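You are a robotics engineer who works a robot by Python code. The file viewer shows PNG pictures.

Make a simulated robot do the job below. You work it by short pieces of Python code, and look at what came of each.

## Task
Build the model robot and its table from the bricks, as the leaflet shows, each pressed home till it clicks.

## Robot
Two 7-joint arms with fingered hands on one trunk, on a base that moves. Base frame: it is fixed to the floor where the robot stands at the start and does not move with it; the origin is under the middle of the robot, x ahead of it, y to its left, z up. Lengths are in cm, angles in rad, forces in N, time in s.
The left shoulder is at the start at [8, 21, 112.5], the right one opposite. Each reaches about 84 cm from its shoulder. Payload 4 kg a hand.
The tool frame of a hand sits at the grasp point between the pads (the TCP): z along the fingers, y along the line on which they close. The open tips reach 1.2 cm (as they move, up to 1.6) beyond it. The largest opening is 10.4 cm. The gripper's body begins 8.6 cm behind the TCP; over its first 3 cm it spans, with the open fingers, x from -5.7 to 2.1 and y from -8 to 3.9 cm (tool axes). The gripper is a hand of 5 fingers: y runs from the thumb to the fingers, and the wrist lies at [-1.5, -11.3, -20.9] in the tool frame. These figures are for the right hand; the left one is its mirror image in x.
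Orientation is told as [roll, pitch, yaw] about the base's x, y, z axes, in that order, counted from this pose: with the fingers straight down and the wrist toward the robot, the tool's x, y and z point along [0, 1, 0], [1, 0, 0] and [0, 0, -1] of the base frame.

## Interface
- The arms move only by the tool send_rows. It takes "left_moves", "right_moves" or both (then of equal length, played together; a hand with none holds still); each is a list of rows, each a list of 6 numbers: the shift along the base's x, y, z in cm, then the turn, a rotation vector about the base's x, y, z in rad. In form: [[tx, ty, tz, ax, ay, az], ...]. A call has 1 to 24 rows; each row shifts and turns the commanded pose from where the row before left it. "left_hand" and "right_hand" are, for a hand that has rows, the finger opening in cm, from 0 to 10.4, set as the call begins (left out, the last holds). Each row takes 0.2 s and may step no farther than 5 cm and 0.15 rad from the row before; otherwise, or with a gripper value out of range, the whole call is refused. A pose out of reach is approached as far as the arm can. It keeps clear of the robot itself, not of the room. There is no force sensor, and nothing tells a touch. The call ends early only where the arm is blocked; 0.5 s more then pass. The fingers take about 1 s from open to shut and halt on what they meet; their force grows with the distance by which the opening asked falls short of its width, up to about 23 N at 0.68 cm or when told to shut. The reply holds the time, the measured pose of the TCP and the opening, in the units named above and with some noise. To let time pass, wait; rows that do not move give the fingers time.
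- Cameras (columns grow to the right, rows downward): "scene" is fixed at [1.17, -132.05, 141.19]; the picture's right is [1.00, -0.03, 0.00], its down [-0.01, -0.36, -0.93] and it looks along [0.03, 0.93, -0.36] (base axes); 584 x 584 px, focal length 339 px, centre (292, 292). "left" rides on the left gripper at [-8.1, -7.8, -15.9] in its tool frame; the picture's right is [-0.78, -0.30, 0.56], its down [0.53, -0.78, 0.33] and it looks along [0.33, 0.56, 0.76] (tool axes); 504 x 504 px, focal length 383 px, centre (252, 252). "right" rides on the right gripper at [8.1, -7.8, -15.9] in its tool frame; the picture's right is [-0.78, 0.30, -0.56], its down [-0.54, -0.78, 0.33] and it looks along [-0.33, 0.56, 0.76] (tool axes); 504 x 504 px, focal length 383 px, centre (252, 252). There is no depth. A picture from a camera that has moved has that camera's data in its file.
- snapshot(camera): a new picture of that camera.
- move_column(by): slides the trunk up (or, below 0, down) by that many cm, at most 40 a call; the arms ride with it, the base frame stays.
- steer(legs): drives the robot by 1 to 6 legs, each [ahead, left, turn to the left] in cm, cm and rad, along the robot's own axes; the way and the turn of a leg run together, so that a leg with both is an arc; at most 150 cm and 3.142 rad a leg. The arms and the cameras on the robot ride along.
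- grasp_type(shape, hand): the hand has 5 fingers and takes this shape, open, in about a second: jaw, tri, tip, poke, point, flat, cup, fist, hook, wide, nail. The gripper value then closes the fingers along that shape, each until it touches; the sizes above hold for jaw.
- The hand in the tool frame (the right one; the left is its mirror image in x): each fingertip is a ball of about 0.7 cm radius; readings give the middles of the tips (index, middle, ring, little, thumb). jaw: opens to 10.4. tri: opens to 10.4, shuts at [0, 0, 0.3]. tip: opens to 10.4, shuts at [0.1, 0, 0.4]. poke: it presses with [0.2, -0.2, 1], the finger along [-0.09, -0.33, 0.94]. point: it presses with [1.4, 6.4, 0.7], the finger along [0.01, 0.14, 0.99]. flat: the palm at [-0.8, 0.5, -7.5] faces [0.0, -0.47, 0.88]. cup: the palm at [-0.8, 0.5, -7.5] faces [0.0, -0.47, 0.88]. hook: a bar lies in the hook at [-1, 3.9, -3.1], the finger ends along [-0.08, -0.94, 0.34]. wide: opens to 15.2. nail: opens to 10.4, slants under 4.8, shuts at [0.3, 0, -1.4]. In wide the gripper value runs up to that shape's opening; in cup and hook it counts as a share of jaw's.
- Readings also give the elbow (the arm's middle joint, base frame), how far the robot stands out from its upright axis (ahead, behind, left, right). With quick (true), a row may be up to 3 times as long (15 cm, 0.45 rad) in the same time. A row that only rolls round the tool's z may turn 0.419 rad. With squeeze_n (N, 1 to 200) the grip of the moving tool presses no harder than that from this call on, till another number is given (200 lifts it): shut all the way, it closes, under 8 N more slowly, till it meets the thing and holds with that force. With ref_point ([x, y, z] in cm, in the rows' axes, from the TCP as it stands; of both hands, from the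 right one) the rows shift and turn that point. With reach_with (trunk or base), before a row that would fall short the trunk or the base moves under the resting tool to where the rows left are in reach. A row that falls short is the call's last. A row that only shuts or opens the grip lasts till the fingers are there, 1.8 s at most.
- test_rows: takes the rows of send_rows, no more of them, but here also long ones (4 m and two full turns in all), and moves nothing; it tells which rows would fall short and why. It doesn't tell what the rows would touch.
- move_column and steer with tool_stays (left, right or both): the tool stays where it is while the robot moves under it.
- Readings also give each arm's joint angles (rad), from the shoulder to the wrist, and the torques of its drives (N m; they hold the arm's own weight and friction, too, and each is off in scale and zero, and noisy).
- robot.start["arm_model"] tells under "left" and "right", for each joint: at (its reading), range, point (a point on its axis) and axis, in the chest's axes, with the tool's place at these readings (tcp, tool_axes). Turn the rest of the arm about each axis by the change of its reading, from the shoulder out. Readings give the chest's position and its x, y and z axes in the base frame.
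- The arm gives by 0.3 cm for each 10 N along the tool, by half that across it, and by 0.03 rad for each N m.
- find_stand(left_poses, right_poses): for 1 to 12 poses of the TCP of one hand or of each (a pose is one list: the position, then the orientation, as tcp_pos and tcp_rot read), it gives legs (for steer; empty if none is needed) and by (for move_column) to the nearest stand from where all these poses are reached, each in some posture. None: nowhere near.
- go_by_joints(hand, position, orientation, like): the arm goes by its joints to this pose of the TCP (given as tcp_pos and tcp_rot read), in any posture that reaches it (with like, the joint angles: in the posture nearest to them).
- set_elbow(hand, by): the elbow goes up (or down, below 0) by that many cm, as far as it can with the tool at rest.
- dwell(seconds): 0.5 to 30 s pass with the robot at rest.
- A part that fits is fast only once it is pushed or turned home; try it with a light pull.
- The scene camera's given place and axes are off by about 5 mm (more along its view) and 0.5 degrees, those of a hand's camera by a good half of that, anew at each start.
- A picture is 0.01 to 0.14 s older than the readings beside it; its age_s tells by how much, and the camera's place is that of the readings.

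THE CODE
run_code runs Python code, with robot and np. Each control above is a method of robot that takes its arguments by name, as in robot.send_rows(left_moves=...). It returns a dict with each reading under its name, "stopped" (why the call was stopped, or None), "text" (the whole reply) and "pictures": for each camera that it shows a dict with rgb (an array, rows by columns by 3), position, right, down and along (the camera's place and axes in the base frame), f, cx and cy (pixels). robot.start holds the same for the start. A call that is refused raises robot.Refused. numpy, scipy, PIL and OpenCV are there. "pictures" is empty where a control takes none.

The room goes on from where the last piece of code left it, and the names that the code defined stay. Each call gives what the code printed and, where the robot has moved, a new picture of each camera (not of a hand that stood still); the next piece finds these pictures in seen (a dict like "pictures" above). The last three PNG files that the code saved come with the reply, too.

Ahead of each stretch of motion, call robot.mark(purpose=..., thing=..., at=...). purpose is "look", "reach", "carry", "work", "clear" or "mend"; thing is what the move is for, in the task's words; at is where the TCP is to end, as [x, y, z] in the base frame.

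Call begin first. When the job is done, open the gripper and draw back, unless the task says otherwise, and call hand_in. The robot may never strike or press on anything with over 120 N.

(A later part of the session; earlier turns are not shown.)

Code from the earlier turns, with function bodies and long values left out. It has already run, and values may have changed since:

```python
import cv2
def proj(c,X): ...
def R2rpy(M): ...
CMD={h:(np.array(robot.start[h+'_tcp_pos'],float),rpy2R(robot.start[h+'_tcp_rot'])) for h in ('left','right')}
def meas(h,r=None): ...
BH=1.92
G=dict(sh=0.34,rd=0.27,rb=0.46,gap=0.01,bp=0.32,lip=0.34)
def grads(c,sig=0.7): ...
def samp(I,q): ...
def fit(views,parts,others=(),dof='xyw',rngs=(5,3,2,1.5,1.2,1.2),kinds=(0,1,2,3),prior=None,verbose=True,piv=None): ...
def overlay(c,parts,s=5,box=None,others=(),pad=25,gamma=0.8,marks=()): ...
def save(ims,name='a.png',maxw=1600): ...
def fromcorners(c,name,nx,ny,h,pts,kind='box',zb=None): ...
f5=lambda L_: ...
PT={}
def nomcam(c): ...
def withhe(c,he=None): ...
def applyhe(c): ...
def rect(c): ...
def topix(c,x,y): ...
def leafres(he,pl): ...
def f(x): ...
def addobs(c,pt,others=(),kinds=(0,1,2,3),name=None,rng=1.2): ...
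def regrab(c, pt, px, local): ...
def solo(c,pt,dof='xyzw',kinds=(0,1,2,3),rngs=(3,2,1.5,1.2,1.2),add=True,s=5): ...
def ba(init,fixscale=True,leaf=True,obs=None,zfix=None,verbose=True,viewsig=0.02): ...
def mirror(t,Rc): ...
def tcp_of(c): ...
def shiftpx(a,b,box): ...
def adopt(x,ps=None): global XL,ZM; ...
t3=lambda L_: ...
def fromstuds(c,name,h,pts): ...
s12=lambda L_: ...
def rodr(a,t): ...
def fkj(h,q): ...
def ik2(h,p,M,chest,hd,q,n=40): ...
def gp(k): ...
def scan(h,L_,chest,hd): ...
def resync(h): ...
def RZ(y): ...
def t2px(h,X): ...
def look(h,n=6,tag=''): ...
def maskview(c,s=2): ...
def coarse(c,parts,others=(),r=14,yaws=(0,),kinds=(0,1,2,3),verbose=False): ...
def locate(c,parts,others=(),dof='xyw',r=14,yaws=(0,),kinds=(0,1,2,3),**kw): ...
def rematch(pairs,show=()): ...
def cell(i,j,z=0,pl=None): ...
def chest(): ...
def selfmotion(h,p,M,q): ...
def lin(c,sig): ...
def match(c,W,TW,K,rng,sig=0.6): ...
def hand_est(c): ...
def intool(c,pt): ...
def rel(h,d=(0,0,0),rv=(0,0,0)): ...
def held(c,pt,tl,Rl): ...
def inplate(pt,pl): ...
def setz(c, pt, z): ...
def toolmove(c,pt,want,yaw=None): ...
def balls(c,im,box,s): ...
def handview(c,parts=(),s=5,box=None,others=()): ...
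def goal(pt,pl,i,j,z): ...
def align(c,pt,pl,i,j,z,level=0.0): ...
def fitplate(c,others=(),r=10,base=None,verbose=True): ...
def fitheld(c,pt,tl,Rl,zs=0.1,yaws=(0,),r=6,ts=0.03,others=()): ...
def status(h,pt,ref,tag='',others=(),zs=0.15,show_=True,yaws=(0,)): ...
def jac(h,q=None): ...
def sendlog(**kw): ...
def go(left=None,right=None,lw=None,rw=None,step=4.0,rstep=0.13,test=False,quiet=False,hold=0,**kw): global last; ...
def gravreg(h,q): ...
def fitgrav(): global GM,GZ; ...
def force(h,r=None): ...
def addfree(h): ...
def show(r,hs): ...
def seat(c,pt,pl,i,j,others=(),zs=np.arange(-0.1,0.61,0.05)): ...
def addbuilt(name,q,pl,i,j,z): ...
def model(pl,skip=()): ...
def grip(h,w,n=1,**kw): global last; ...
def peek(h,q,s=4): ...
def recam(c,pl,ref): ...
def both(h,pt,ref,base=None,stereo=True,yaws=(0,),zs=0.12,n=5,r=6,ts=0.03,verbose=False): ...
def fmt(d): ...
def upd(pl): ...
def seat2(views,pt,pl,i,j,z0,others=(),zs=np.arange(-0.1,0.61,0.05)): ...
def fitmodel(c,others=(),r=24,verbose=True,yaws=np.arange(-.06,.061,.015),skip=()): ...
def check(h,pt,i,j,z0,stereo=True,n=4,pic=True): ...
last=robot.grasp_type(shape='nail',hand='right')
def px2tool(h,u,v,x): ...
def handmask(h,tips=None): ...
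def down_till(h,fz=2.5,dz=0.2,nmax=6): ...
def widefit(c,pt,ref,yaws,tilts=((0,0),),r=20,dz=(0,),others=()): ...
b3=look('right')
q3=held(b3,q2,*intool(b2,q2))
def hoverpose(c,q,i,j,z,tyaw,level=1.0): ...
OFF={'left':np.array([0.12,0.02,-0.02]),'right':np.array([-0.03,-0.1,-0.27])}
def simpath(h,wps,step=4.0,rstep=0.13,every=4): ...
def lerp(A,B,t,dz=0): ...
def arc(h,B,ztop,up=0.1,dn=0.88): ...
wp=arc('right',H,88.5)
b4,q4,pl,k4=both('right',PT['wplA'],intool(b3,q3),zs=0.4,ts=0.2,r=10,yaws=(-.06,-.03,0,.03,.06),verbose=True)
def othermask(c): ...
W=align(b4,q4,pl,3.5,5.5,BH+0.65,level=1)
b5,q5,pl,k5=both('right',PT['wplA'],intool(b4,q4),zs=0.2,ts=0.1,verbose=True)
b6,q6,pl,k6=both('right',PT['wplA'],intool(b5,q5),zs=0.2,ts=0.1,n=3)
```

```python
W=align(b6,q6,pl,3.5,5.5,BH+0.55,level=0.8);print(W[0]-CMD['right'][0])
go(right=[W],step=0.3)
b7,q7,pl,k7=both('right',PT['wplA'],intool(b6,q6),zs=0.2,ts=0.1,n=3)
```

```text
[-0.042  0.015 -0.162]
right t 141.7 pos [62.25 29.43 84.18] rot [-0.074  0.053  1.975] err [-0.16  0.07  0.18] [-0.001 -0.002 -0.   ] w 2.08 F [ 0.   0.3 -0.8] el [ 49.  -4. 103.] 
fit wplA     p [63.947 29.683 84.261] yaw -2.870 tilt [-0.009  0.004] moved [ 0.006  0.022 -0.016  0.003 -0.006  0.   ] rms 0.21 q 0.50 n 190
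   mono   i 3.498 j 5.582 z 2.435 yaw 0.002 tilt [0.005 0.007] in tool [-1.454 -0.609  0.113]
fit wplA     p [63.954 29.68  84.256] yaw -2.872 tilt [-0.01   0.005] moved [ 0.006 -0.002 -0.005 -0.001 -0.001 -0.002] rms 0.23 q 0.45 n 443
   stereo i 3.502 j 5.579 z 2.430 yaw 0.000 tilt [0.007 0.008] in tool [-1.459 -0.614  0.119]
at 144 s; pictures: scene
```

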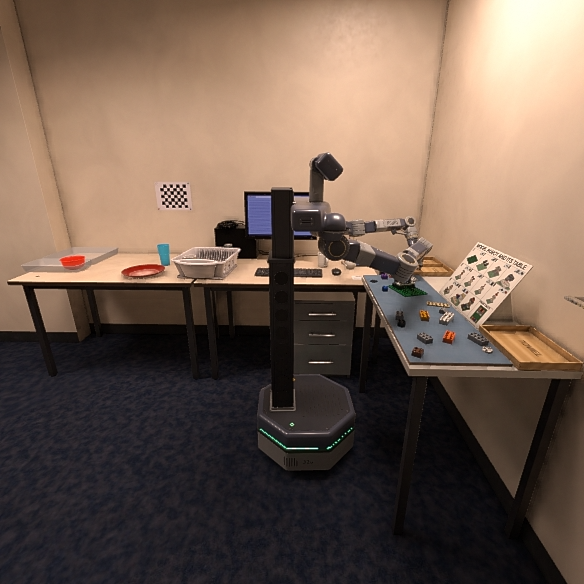

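```python
W=align(b7,q7,pl,3.5,5.5,BH+0.3,level=0.0);print(W[0]-CMD['right'][0])
go(right=[(np.r_[W[0][:2],CMD['right'][0][2]],W[1]),W],step=0.3)
bb=look('right',1)
go(right=[rel('right',(0,0,0.001))],rw=4.0,hold=1)
go(right=[rel('right',(0,0,1.6))],step=0.8)
c,q,pl,z=check('right',q7,3.5,5.5,BH);print(intool(c,q)[0])
```

```text
[ 0.031 -0.122 -0.21 ]
right t 146.7 pos [62.46 29.43 84.09] rot [-0.076  0.051  1.975] err [0.02 0.19 0.3 ] [ 0.001 -0.003  0.   ] w 2.06 F [-0.1 -1.3  2.3] el [ 48.  -5. 103.] 
right t 148.6 pos [62.4  29.38 83.91] rot [-0.076  0.051  1.975] err [-0.04  0.14  0.12] [ 0.001 -0.003  0.   ] w 4.07 F [-0.1 -0.1 -0.2] el [ 48.  -5. 103.] 
right t 149.5 pos [62.33 29.33 85.54] rot [-0.076  0.051  1.975] err [-0.11  0.09  0.15] [ 0.001 -0.003  0.   ] w 4.09 F [ 0.1  0.3 -0.9] el [ 48.  -5. 104.] 
fit plate    p [64.409 27.704 81.186] yaw 1.840 tilt [-0.  0.] moved [ 0.001  0.007 -0.002 -0.    -0.     0.   ] rms 0.29 q 0.35 n 1045
fit plate    p [64.359 27.954 81.235] yaw 1.840 tilt [-0.    -0.001] moved [-0.001  0.002 -0.007  0.001  0.    -0.   ] rms 0.24 q 0.45 n 1407
   seat 0.378 (score 0.41)  free fit: i 3.498 j 5.503 z 2.298 yaw -0.000 tilt [-0.015  0.005]
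[-1.385 -0.509  1.64 ]
at 152 s; pictures: scene, right, a.png
```

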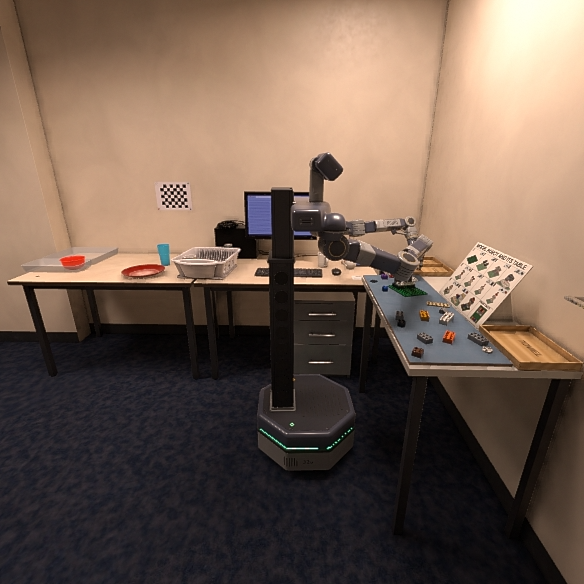

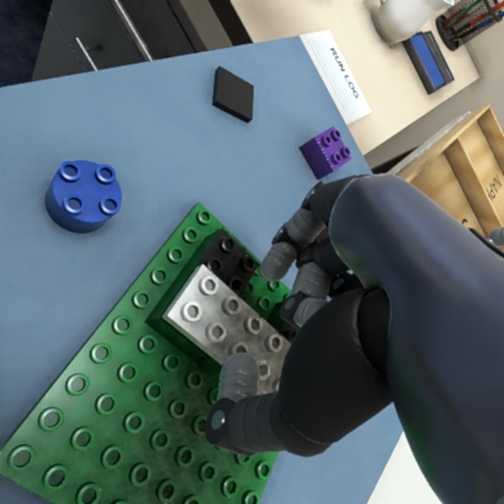

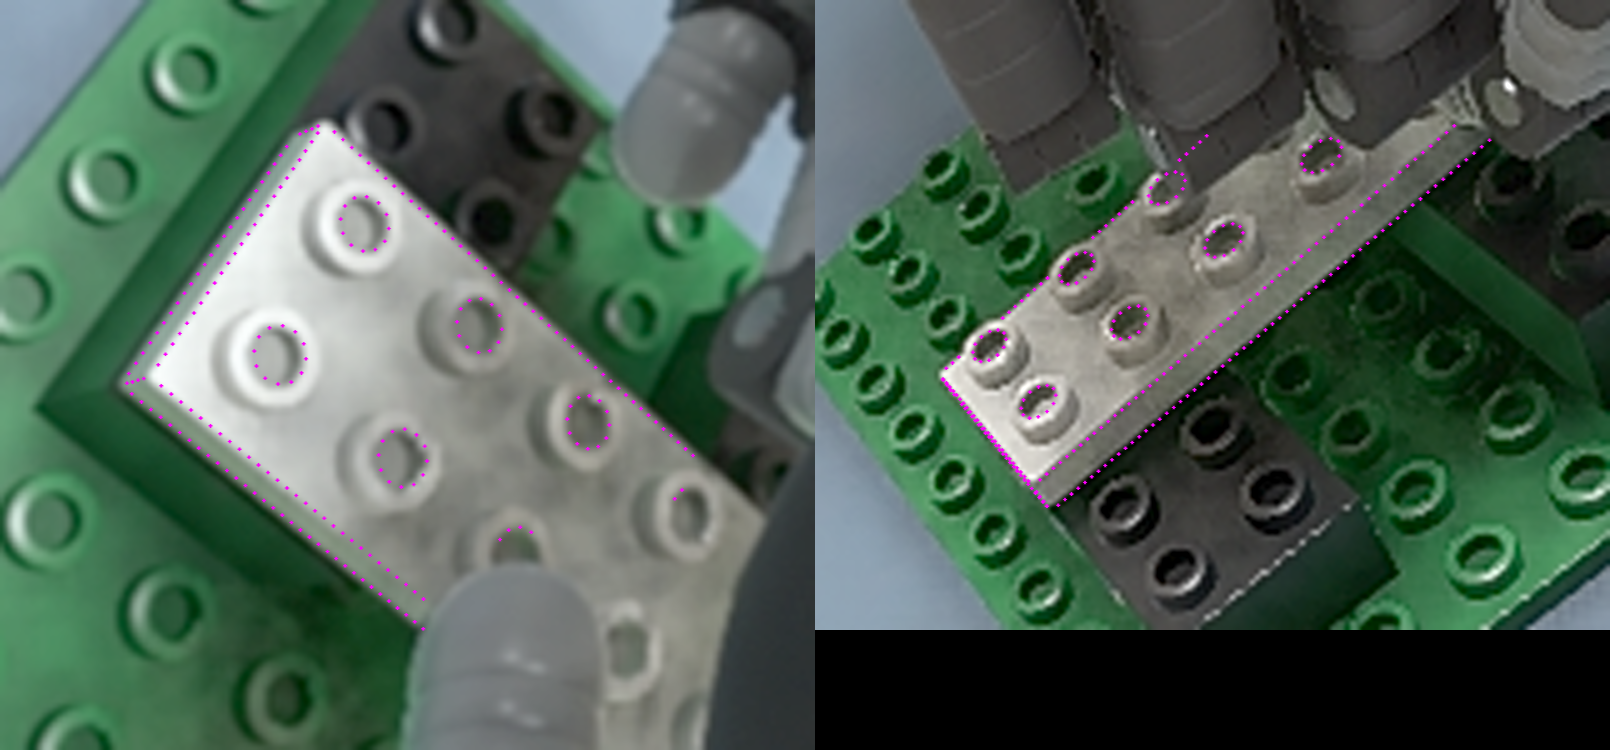

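```python
REACH={'nail':-0.62,'tri':1.12,'tip':1.12,'jaw':1.12}
def press(h,c,q,ftarget,yaw=None,off=(0,0),w=0.7,top=None,rise=1.8,dz=0.4,maxd=2.6):
    """shut fingertips onto the part's top (q from picture c), push up to ftarget, rise"""
    top=q.h+(0 if q.kind=='tile' else G['sh']) if top is None else top
    yaw=R2rpy(CMD[h][1])[2] if yaw is None else yaw
    reach=REACH[last[h+'_shape']];W=toolmove(c,q,(0,0,top+reach),yaw);W=(W[0]+q.R@np.array([off[0],off[1],0]),W[1])
    zc=max(CMD[h][0][2],W[0][2]+0.7);wk={'lw' if h=='left' else 'rw':w}
    go(**{h:[(np.r_[W[0][:2],zc],W[1])]},**wk,hold=2,quiet=True)
    go(**{h:[(W[0]+[0,0,-0.45],W[1])]},step=0.6,quiet=True);d=0.45;log=[]
    while True:
        F=force(h);log.append((round(d,2),round(last[h+'_tcp_pos'][2],2),F.tolist()))
        if F[2]>=ftarget or d>=maxd: break
        s=float(np.clip((ftarget+1.5-F[2])/24,0.2,dz if F[2]<2 else 0.6));go(**{h:[rel(h,(0,0,-s))]},step=0.6,quiet=True);d+=s
    print('   press',log)
    go(**{h:[rel(h,(0,0,d+rise-0.4))]},step=1.6)
robot.mark(purpose='work',thing='first white 2x6 plate',at=list(q.p))
press('right',c,q,20,yaw=1.86)
c,q,pl,z=check('right',q7,3.5,5.5,BH);print(intool(c,q)[0],c['tips'][[0,4]])
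```

```text
press [(0.45, 84.32, [-0.4, -0.8, 3.6]), (1.05, 84.32, [-0.4, -2.0, 15.2]), (1.31, 84.3, [-1.3, -4.0, 17.6]), (1.51, 84.12, [-1.5, -4.7, 20.8])]
right t 157.3 pos [63.86 29.29 86.05] rot [0.002 0.    1.862] err [-0.19 -0.    0.3 ] [-0.002 -0.001  0.002] w 1.13 F [-0.1 -0.1  0.6] el [ 49.  -3. 104.] 
fit plate    p [64.43  27.87  81.325] yaw 1.841 tilt [0. 0.] moved [ 0.006 -0.005  0.003 -0.    -0.    -0.002] rms 0.28 q 0.35 n 1078
fit plate    p [64.358 27.958 81.238] yaw 1.839 tilt [-0. -0.] moved [-0.001  0.002 -0.004  0.     0.     0.   ] rms 0.24 q 0.45 n 1402
   seat 0.107 (score 0.28)  free fit: i 3.497 j 5.507 z 2.027 yaw -0.005 tilt [0.03  0.007]
[-0.009  0.015  2.276] [[ 0.29  1.33 -1.19]
 [ 0.23 -1.18 -1.37]]
at 160 s; pictures: scene, right, a.png
```

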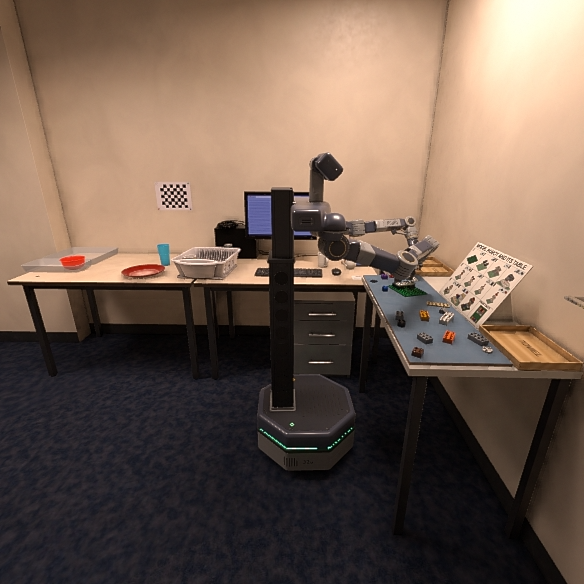

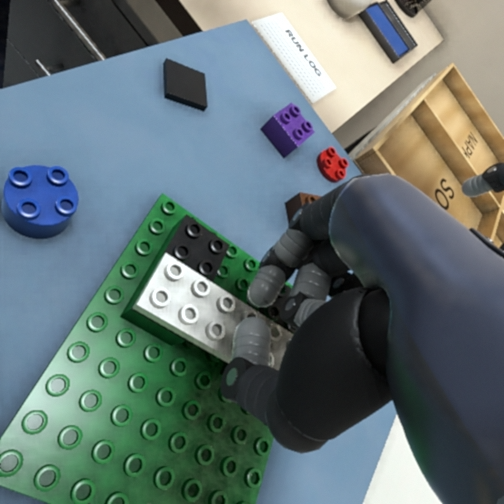

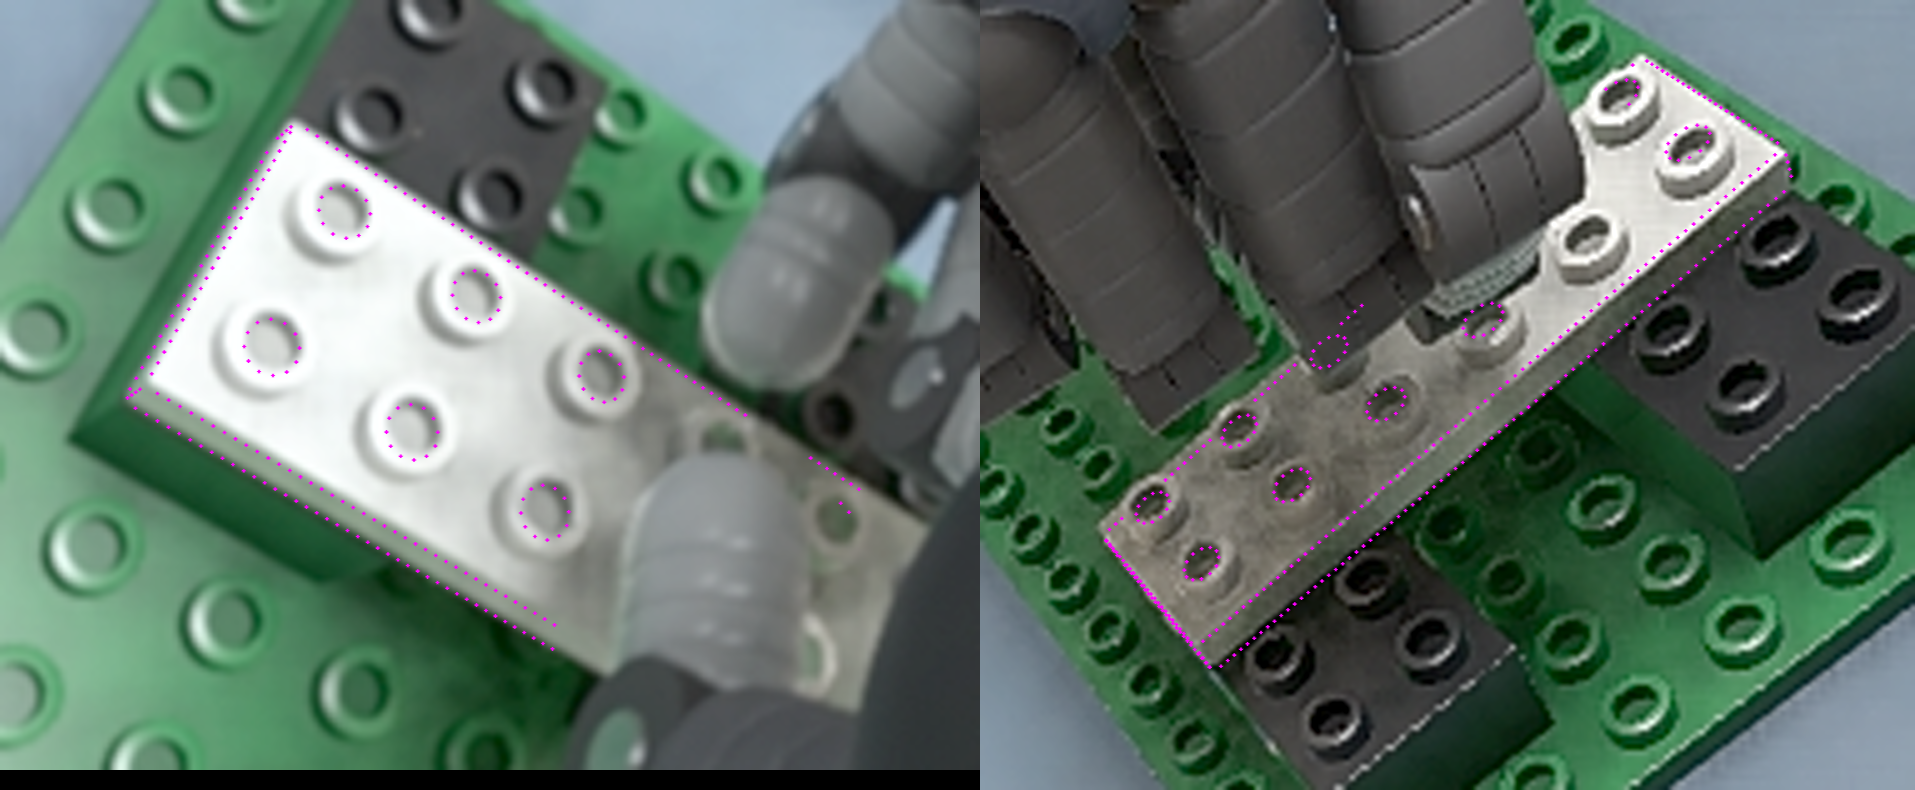

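```python
def corners(q,pl,z0):
    out={}
    for sx in (-1,1):
        for sy in (-1,1):
            d=pl.R.T@(q.p+q.R@np.array([sx*q.nx*.8,sy*q.ny*.8,0])-pl.p);out['i%.1f j%.1f'%(3.5-d[1]/1.6,4.5+d[0]/1.6)]=round(float(d[2]-pl.h-z0),2)
    return out
def check(h,pt,i,j,z0,stereo=True,n=4,pic=True,s=5):
    global VS
    c=look(h,n);g=goal(pt,PT['plate'],i,j,z0);pl=fitmodel(c,[g],skip=(pt.name,));upd(pl);vs=[c];g=goal(pt,pl,i,j,z0)
    if stereo:
        o=look('left' if h=='right' else 'right',n);o['mask']=othermask(o);vs.append(recam(o,fitmodel(o,[g],skip=(pt.name,),r=12,yaws=(0,)),pl))
    VS=vs;oth=model(pl,(pt.name,));z,q=seat2(vs,pt,pl,i,j,z0,oth)
    q2=q.copy();fit(vs,q2,oth,dof='zuv',rngs=(2,1.5,1.2,1.2),piv=q2.p.copy());print('   corners',corners(q2,pl,z0))
    if pic: save([overlay(v,[q2],s,others=oth,gamma=.65) for v in vs],'a.png',2000)
    return c,q,pl,z
c,q,pl,z=check('right',q7,3.5,5.5,BH)
for v in VS:
    q2=q.copy();fit(v,q2,model(pl),dof='zuv',rngs=(2,1.5,1.2,1.2),piv=q2.p.copy());print('   corners',corners(q2,pl,BH))
```

```text
fit plate    p [64.242 27.931 81.298] yaw 1.842 tilt [0.001 0.001] moved [ 0.006 -0.003  0.003 -0.     0.    -0.002] rms 0.29 q 0.33 n 1099
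fit plate    p [64.36  27.959 81.237] yaw 1.839 tilt [ 0. -0.] moved [-0.001  0.001 -0.004  0.     0.    -0.   ] rms 0.24 q 0.45 n 1430
   seat 0.109 (score 0.28)  free fit: i 3.498 j 5.509 z 2.029 yaw -0.005 tilt [0.029 0.007]
fit wplA     p [63.816 29.475 83.992] yaw -2.870 tilt [-0.03   0.047] moved [ 0.066 -0.047 -0.031] rms 0.25 q 0.46 n 647
   corners {'i6.5 j6.5': 0.17, 'i6.5 j4.5': 0.34, 'i0.5 j6.5': 0.01, 'i0.5 j4.5': 0.18}
fit wplA     p [63.816 29.475 83.984] yaw -2.870 tilt [-0.029  0.047] moved [ 0.057 -0.047 -0.03 ] rms 0.21 q 0.51 n 276
   corners {'i6.5 j6.5': 0.16, 'i6.5 j4.5': 0.33, 'i0.5 j6.5': 0.0, 'i0.5 j4.5': 0.17}
fit wplA     p [63.816 29.475 84.005] yaw -2.870 tilt [-0.031  0.054] moved [ 0.078 -0.053 -0.032] rms 0.27 q 0.43 n 371
   corners {'i6.5 j6.5': 0.17, 'i6.5 j4.5': 0.36, 'i0.5 j6.5': 0.01, 'i0.5 j4.5': 0.2}
at 164 s; pictures: a.png
```

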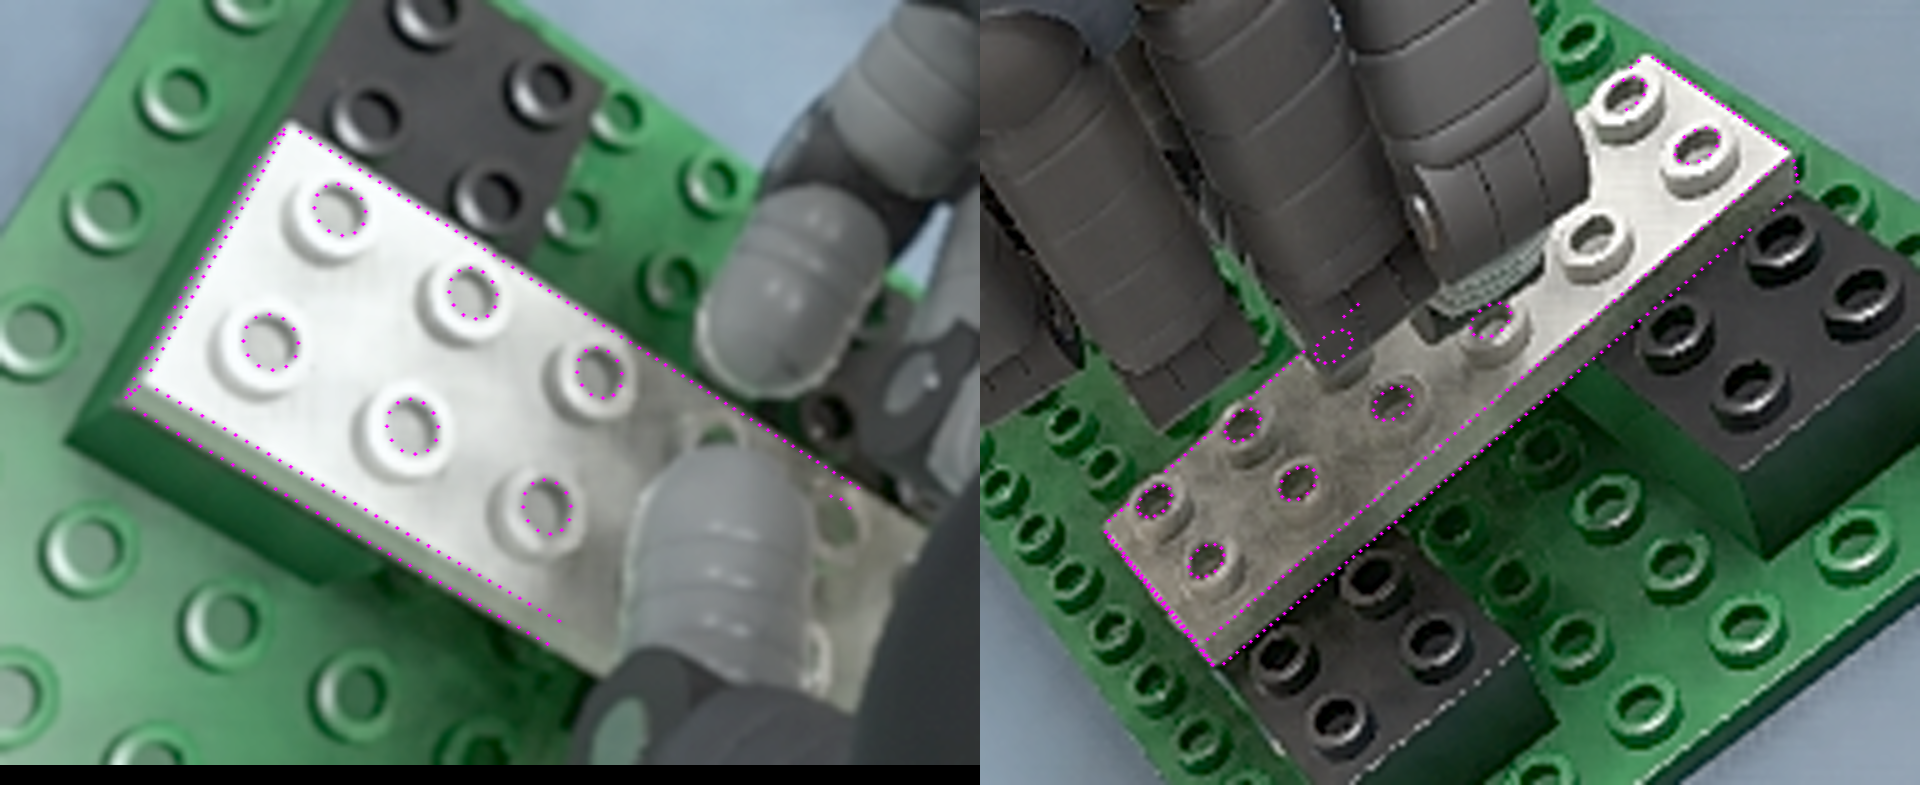

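```python
def plateoff(q,pl,di,dj):
    d=q.R.T@pl.R@np.array([dj,-di,0.]);return d[:2]
press('right',c,q,27,off=plateoff(q,pl,1.75,-0.5),w=0.5,rise=2.2)
c,q,pl,z=check('right',q7,3.5,5.5,BH)
```

```text
press [(0.45, 84.17, [-0.4, 0.8, 6.6]), (1.05, 83.98, [-0.0, 0.6, 15.6]), (1.59, 83.82, [-0.0, -2.2, 21.1]), (1.9, 83.63, [1.6, -2.2, 25.4]), (2.1, 83.73, [1.4, -3.0, 27.0])]
right t 172.4 pos [65.82 29.43 86.22] rot [-0.005 -0.004  1.86 ] err [-0.03  0.13  0.44] [ 0.002 -0.001  0.   ] w 0.4 F [-0.  -0.2 -0.5] el [ 49.  -2. 105.] 
fit plate    p [64.354 28.022 81.294] yaw 1.857 tilt [0.001 0.003] moved [ 0.001  0.003  0.005 -0.001  0.     0.   ] rms 0.30 q 0.33 n 1220
fit plate    p [64.267 28.195 81.238] yaw 1.854 tilt [-0.    -0.001] moved [-0.003  0.002 -0.005  0.001  0.     0.   ] rms 0.25 q 0.43 n 1400
   seat 0.016 (score 0.47)  free fit: i 3.499 j 5.495 z 1.936 yaw -0.002 tilt [-0.002 -0.004]
fit wplA     p [63.905 29.563 83.819] yaw -2.856 tilt [ 0.007 -0.   ] moved [-0.008  0.003  0.006] rms 0.23 q 0.49 n 739
   corners {'i6.5 j6.5': -0.01, 'i6.5 j4.5': -0.02, 'i0.5 j6.5': 0.04, 'i0.5 j4.5': 0.02}
at 175 s; pictures: scene, right, a.png
```

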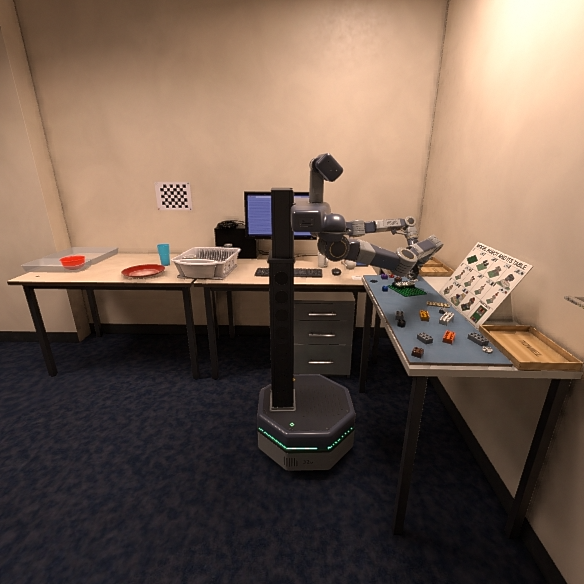

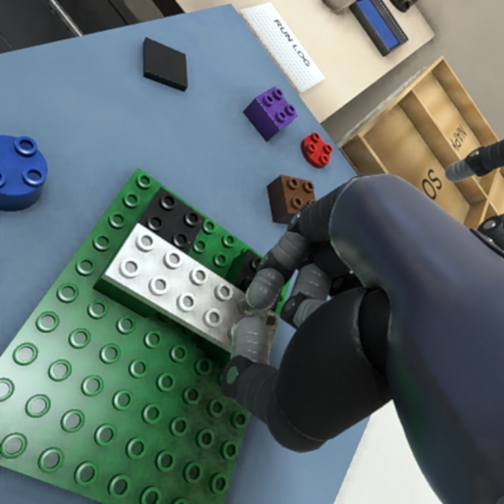

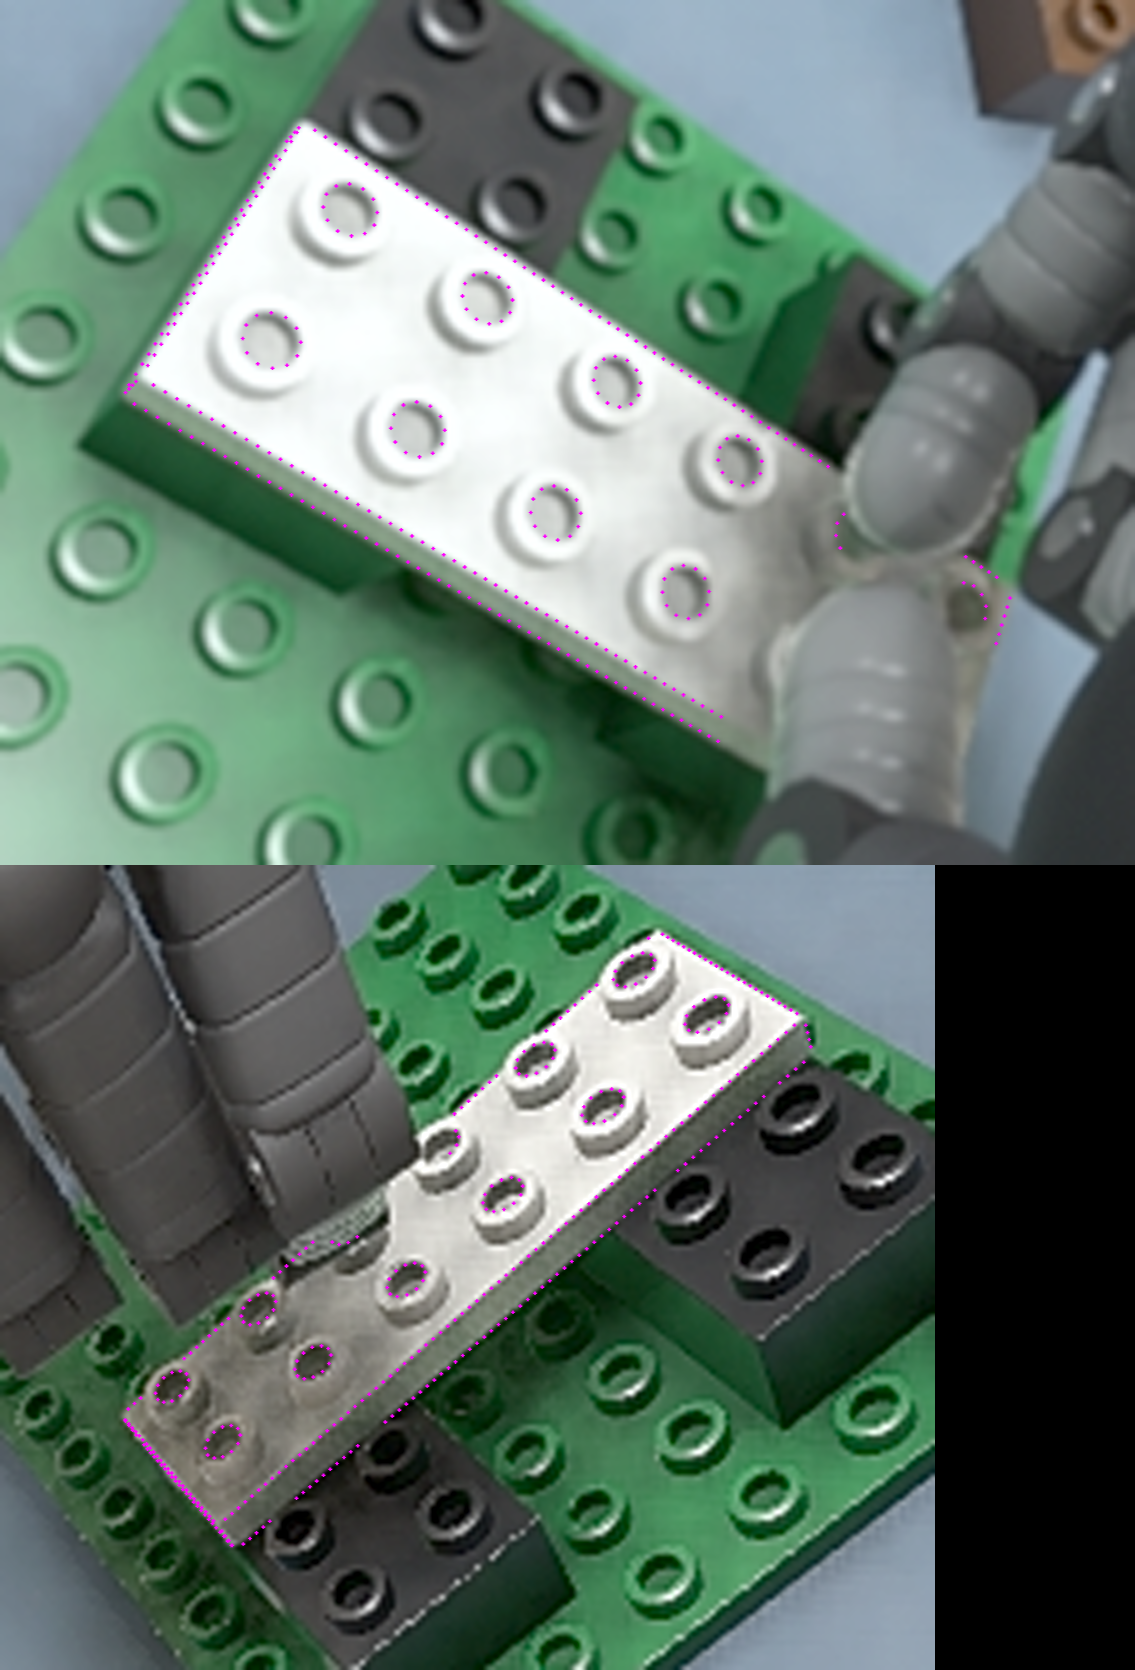

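```python
addbuilt('wplA',q,pl,3.5,5.5,BH)
a=look('left');locate(a,PT['wplB'],yaws=(-.02,0,.02));locate(a,PT['brownB'])
q=PT['wplB'];H=(q.p+[0,0,2.6]+OFF['left'],RZ(q.yaw+np.pi/2));print(H[0])
robot.mark(purpose='reach',thing='second white 2x6 plate',at=list(q.p+[0,0,-0.6]))
last=robot.grasp_type(shape='nail',hand='left')
RP=(np.array([67.5,12.0,88.5]),RZ(1.72))
go(left=[lerp(CMD['left'],H,0.8,2.5),H],right=[rel('right',(0.3,-2,2.5)),RP],lw=4.2,rstep=0.145);addfree('left');addfree('right');print(last['left_fingertips'])
a=look('left');q=PT['wplB'].copy();locate(a,q);print(intool(a,q)[0]);save(handview(a,[q],4,(150,200,420,480)))
```

```text
fit wplB     p [73.351 46.908 81.301] yaw -1.390 tilt [0. 0.] moved [-0.032  0.02   0.004] rms 0.23 q 0.47 n 465
fit brownB   p [64.498 42.533 81.301] yaw -2.306 tilt [0. 0.] moved [ 0.028 -0.029  0.008] rms 0.26 q 0.46 n 240
[73.471 46.928 83.881]
left t 181.6 pos [73.3  47.01 83.77] rot [-0.003  0.004  0.181] err [-0.17  0.08 -0.11] [-0.004  0.003  0.   ] w 4.27 F [ 1.2 -0.  -0.8] el [ 36.  61. 108.] 
right t 181.6 pos [67.66 11.94 88.81] rot [-0.004  0.004  1.724] err [ 0.16 -0.06  0.31] [-0.003 -0.005  0.004] w 0.49 F [-0.2  0.  -0.1] el [ 47. -16. 103.] 
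[[-0.15, 2.77, -1.41], [0.86, -0.35, -4.68], [2.44, -0.67, -5.55], [3.62, -0.82, -6.21], [-0.07, -2.85, -1.47]]
fit wplB     p [73.353 46.877 81.301] yaw -1.388 tilt [0. 0.] moved [0.021 0.03  0.002] rms 0.22 q 0.51 n 326
[-0.064  0.099  2.622]
at 182 s; pictures: scene, right, left, a.png
```

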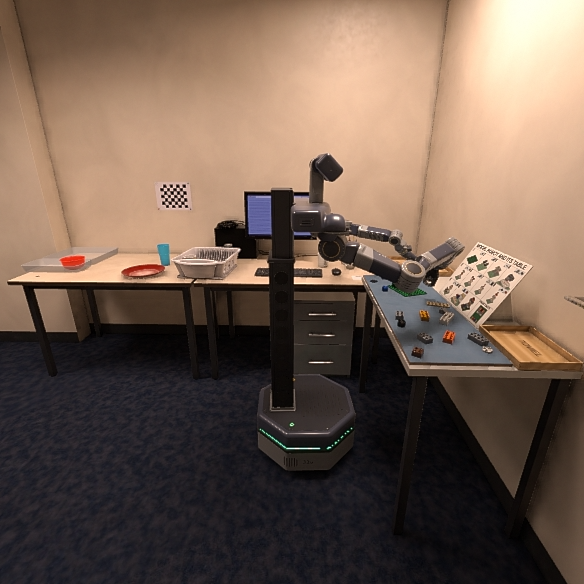

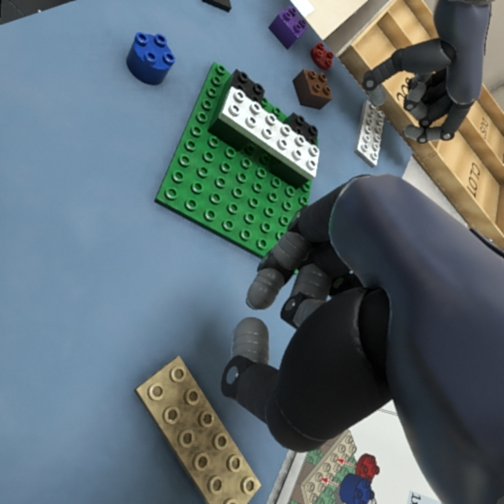

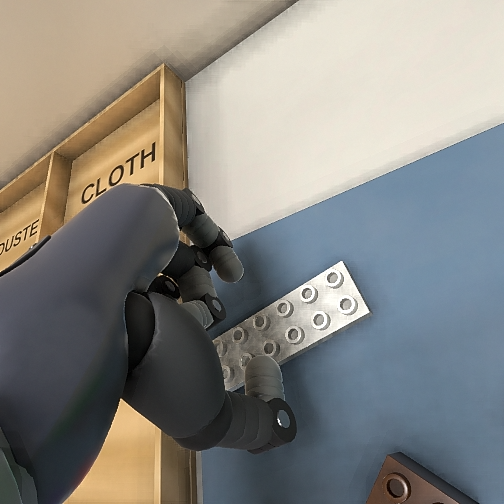

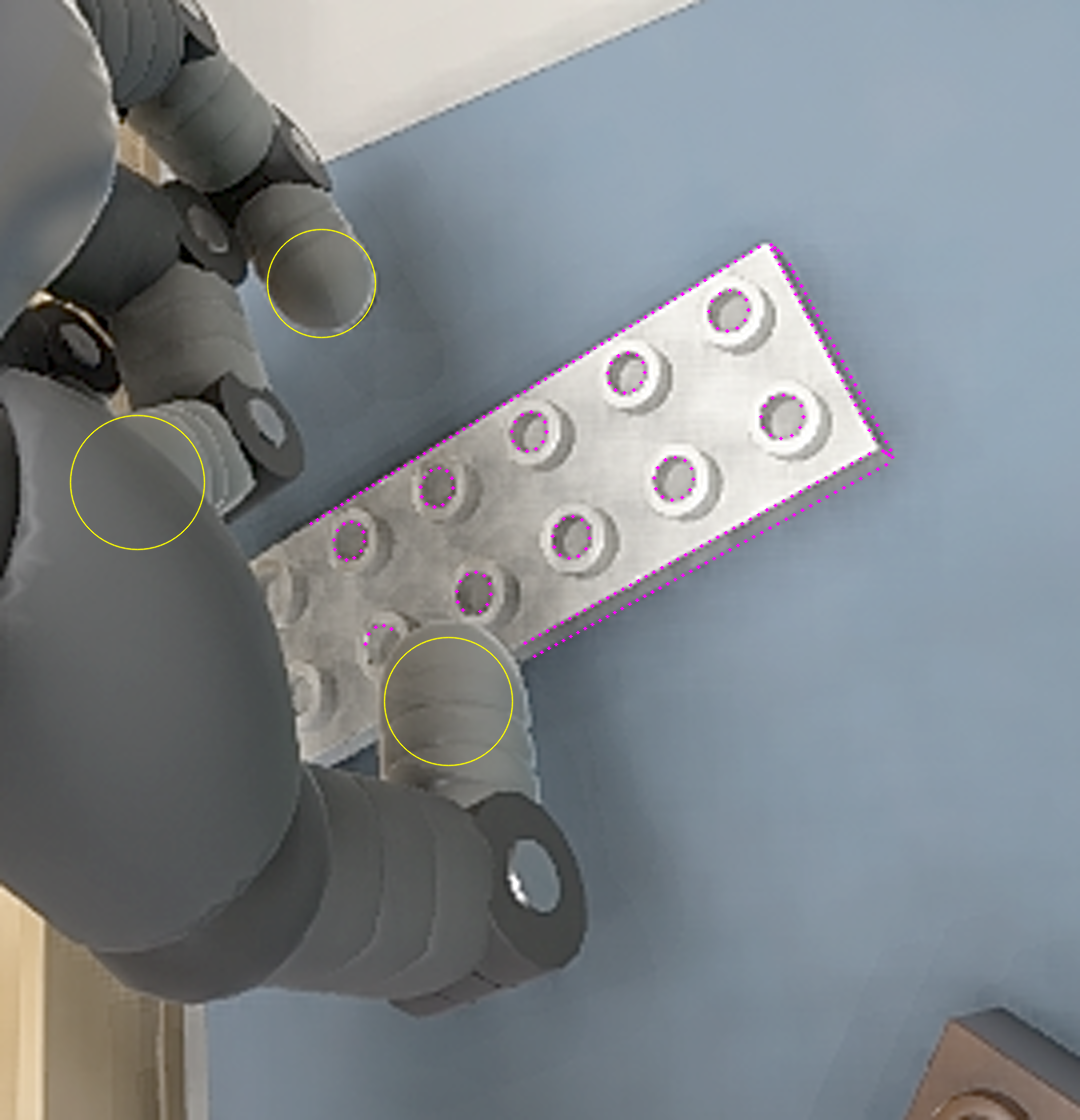

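```python
W=toolmove(a,q,(-0.18,0.0,-0.55),q.yaw+np.pi/2)
go(left=[(W[0]+[0,0,1.2],W[1]),W],step=1.2)
print(down_till('left',2.5,0.2,4))
a0=look('left',1)
grip('left',0,squeeze_n=5)
robot.mark(purpose='carry',thing='second white 2x6 plate',at=list(cell(3.5,7.5,2)))
go(left=[rel('left',(0,0,3.2))],step=0.8);print(last['left_fingertips'])
a2=look('left')
q0=PT['wplB'].copy();locate(a0,q0);ref=intool(a0,q0);print(ref[0])
q2=widefit(a2,PT['wplB'],ref,np.arange(-.3,.31,.05),((0,0),(0,.1),(0,-.1)),dz=(0,0.6))
save([handview(a0,[q0],4,(160,220,400,470)),handview(a2,[q2],4,(160,220,400,470))],maxw=2000)
```

```text
left t 182.7 pos [73.47 46.98 80.63] rot [ 0.003 -0.002  0.179] err [-0.07 -0.07 -0.08] [-0.     0.001 -0.003] w 4.27 F [ 0.7 -0.1 -0.6] el [ 36.  61. 106.] 
left t 183.4 pos [73.51 46.96 80.5 ] rot [ 0.005 -0.004  0.181] err [-0.03 -0.09 -0.01] [ 0.002 -0.001 -0.001] w 4.28 F [-0.5  0.4  1.9] el [ 36.  60. 106.] 
left t 183.7 pos [73.53 46.97 80.47] rot [ 0.002 -0.005  0.182] err [-0.01 -0.08  0.16] [-0.001 -0.003 -0.   ] w 4.31 F [-0.7  0.8  4.5] el [ 35.  60. 106.] 
True
left t 184.4 pos [73.53 46.93 80.45] rot [ 0.002 -0.003  0.182] err [-0.01 -0.12  0.14] [-0.001 -0.001 -0.   ] w 3.41 F [0.5 1.1 4.4] el [ 35.  60. 106.] 
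   tips [[-0.24, 2.22, -1.41], [0.86, -0.35, -4.68], [-0.14, -2.41, -1.54]]
left t 185.7 pos [73.48 47.09 83.49] rot [ 0.001 -0.002  0.179] err [-0.06  0.04 -0.02] [-0.002  0.    -0.003] w 1.89 F [-0.2 -0.2  0.3] el [ 36.  61. 108.] 
[[-0.43, 0.49, -1.43], [0.86, -0.35, -4.68], [2.32, -0.67, -5.53], [3.58, -0.75, -6.22], [-0.07, -2.78, -1.54]]
fit wplB     p [73.446 47.052 81.301] yaw -1.390 tilt [0. 0.] moved [-0.008 -0.015  0.   ] rms 0.24 q 0.47 n 279
[-0.195 -0.048 -0.659]
  score 0.29 in tool [ 0.254  1.534 -0.726] yaw -1.399 tilt [-0.422 -0.086] z 84.26
  score 0.28 in tool [-0.537 -1.688 -0.084] yaw -1.381 tilt [ 0.159 -0.066] z 83.61
  score 0.26 in tool [-0.451 -1.412 -0.011] yaw -1.402 tilt [ 0.108 -0.165] z 83.53
at 186 s; pictures: scene, left, a.png
```

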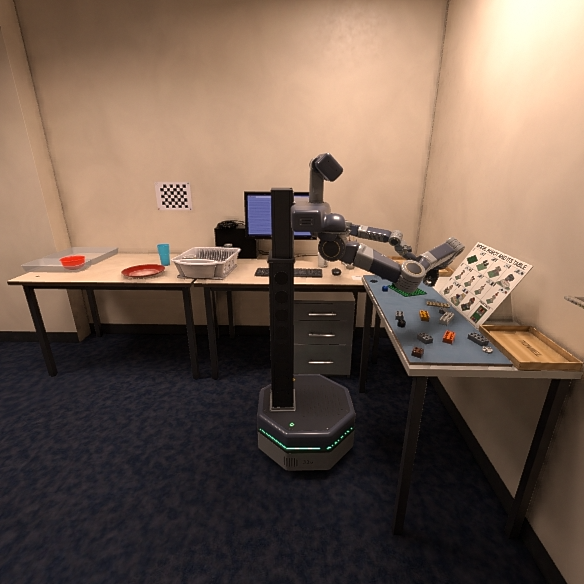

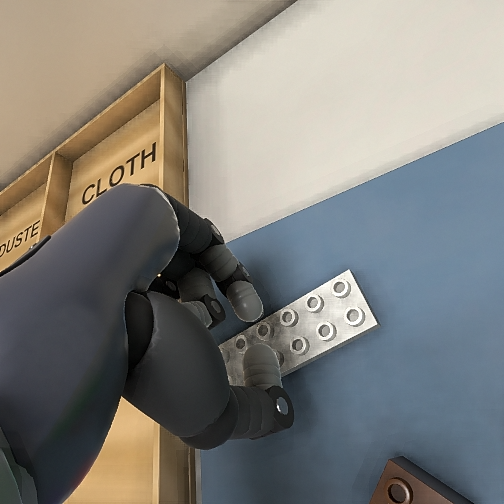

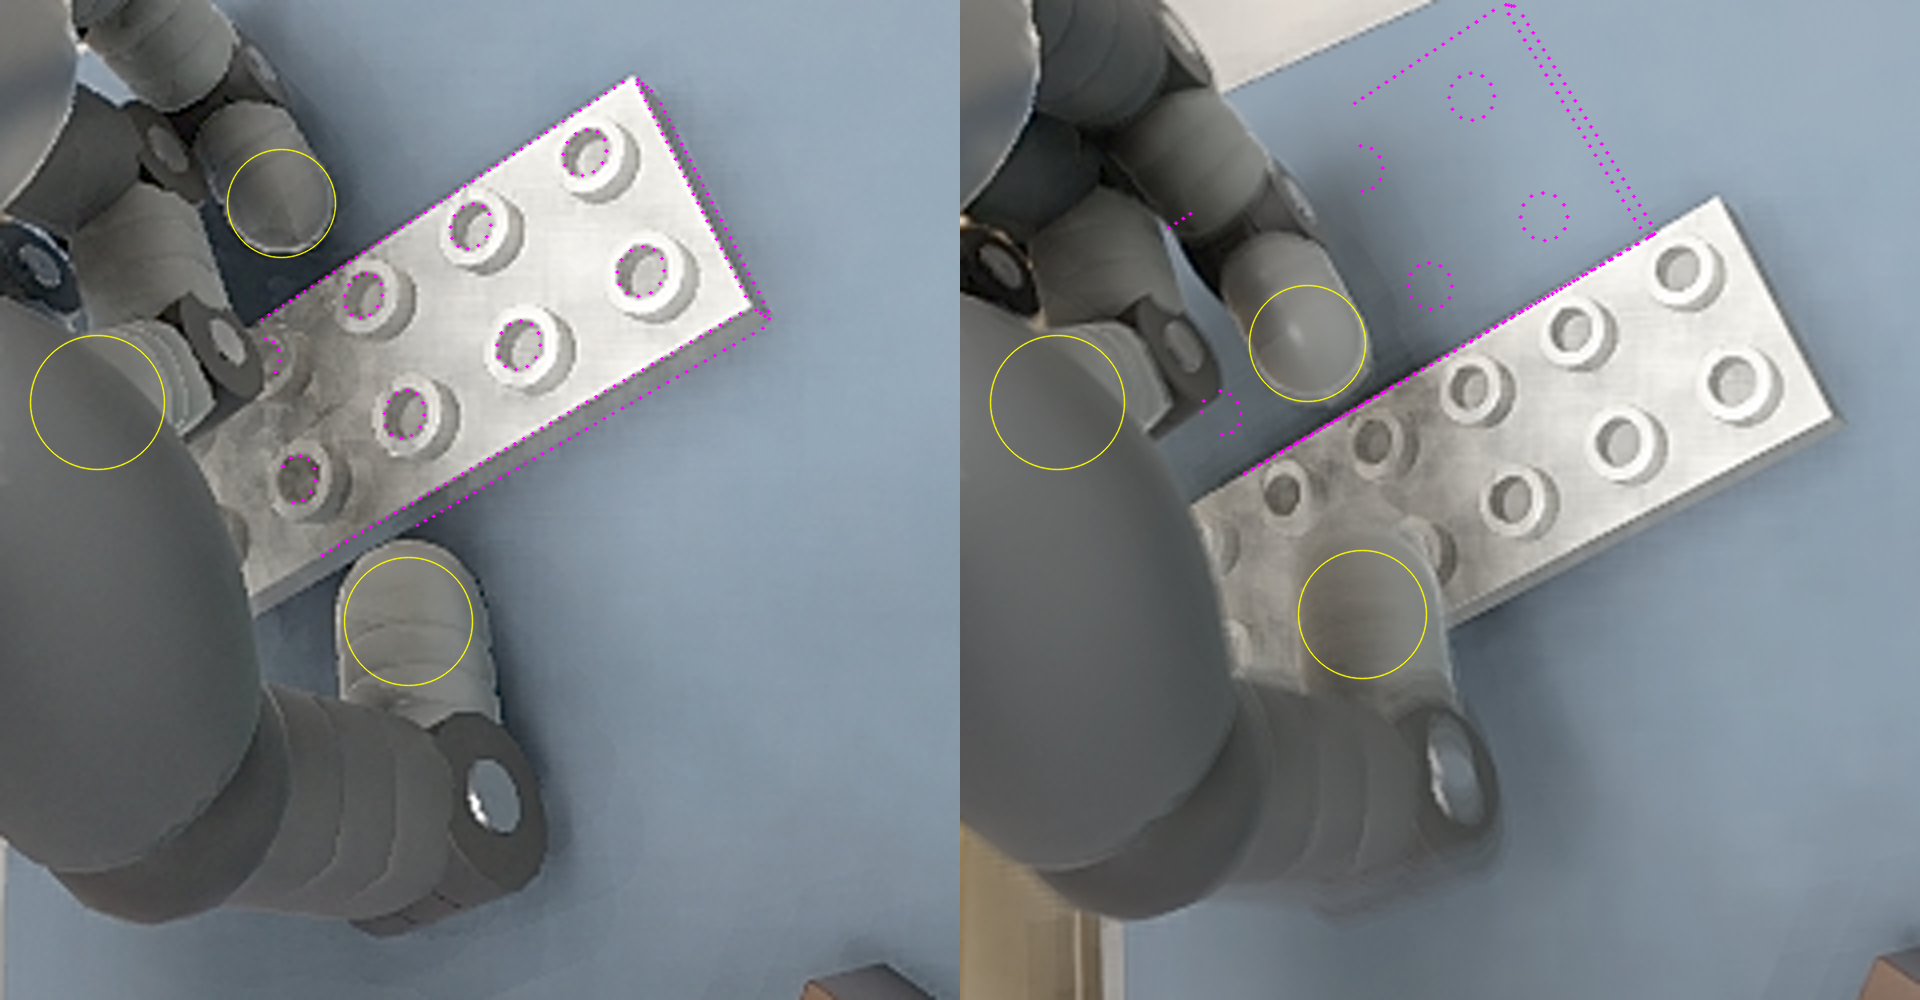

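```python
a2=look('left',2);q=PT['wplB'].copy();locate(a2,q,r=14,yaws=np.arange(-.12,.13,.02));PT['wplB']=q
W=toolmove(a2,q,(-0.18,0.0,-0.55),q.yaw+np.pi/2);W[0][2]=80.57;print(W[0],CMD['left'][0])
robot.mark(purpose='mend',thing='second white 2x6 plate',at=list(W[0]))
go(left=[(W[0]+[0,0,2.4],W[1])],lw=4.2,hold=2,quiet=True)
go(left=[W],step=1.2)
def shut(h,n=5,gap=3.95,nmax=5):
    grip(h,0,squeeze_n=n)
    for k in range(nmax):
        t=np.array(last[h+'_fingertips']);g=t[0,1]-t[4,1]
        if g<gap: break
        go(**{h:[rel(h)]},quiet=True);t=np.array(last[h+'_fingertips']);print('   ',last['t'],t[[0,4]].tolist(),last[h+'_grip_width'],force(h),last[h+'_tcp_pos'][2])
a0=look('left',1)
shut('left')
a1=look('left',1)
robot.mark(purpose='carry',thing='second white 2x6 plate',at=list(cell(3.5,7.5,2)))
go(left=[rel('left',(0,0,2.4))],step=0.8);print(last['left_fingertips'])
a2=look('left',2)
save([handview(x,[],3,(180,220,400,470)) for x in (a0,a1,a2)],maxw=2000)
```

```text
fit wplB     p [72.88  46.828 81.301] yaw -1.401 tilt [0. 0.] moved [0.011 0.064 0.01 ] rms 0.28 q 0.41 n 309
[72.905 46.886 80.57 ] [73.541 47.05  83.509]
left t 188.1 pos [72.83 46.87 80.54] rot [ 0.001 -0.002  0.173] err [-0.07 -0.02 -0.03] [ 0.    -0.001  0.002] w 4.21 F [-0.7  0.3  1.6] el [ 35.  61. 106.] 
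left t 189.4 pos [72.93 46.83 80.86] rot [ 0.001 -0.004  0.175] err [ 0.03 -0.06  0.29] [ 0.001 -0.003  0.004] w 2.38 F [-0.3  0.6  5.9] el [ 35.  61. 106.] 
   tips [[-0.28, 1.78, -1.37], [0.89, -0.3, -4.9], [-0.19, -2.12, -1.5]]
left t 190.5 pos [72.67 46.76 82.83] rot [ 0.001 -0.001  0.175] err [-0.23 -0.13 -0.14] [ 0.    -0.     0.004] w 0.98 F [-0.1  0.2  0.2] el [ 35.  61. 108.] 
[[-0.43, 0.92, -1.47], [0.87, -0.31, -5.75], [2.55, -0.57, -6.4], [3.63, -0.58, -6.88], [-0.32, -1.31, -1.64]]
at 190 s; pictures: scene, left, a.png
```

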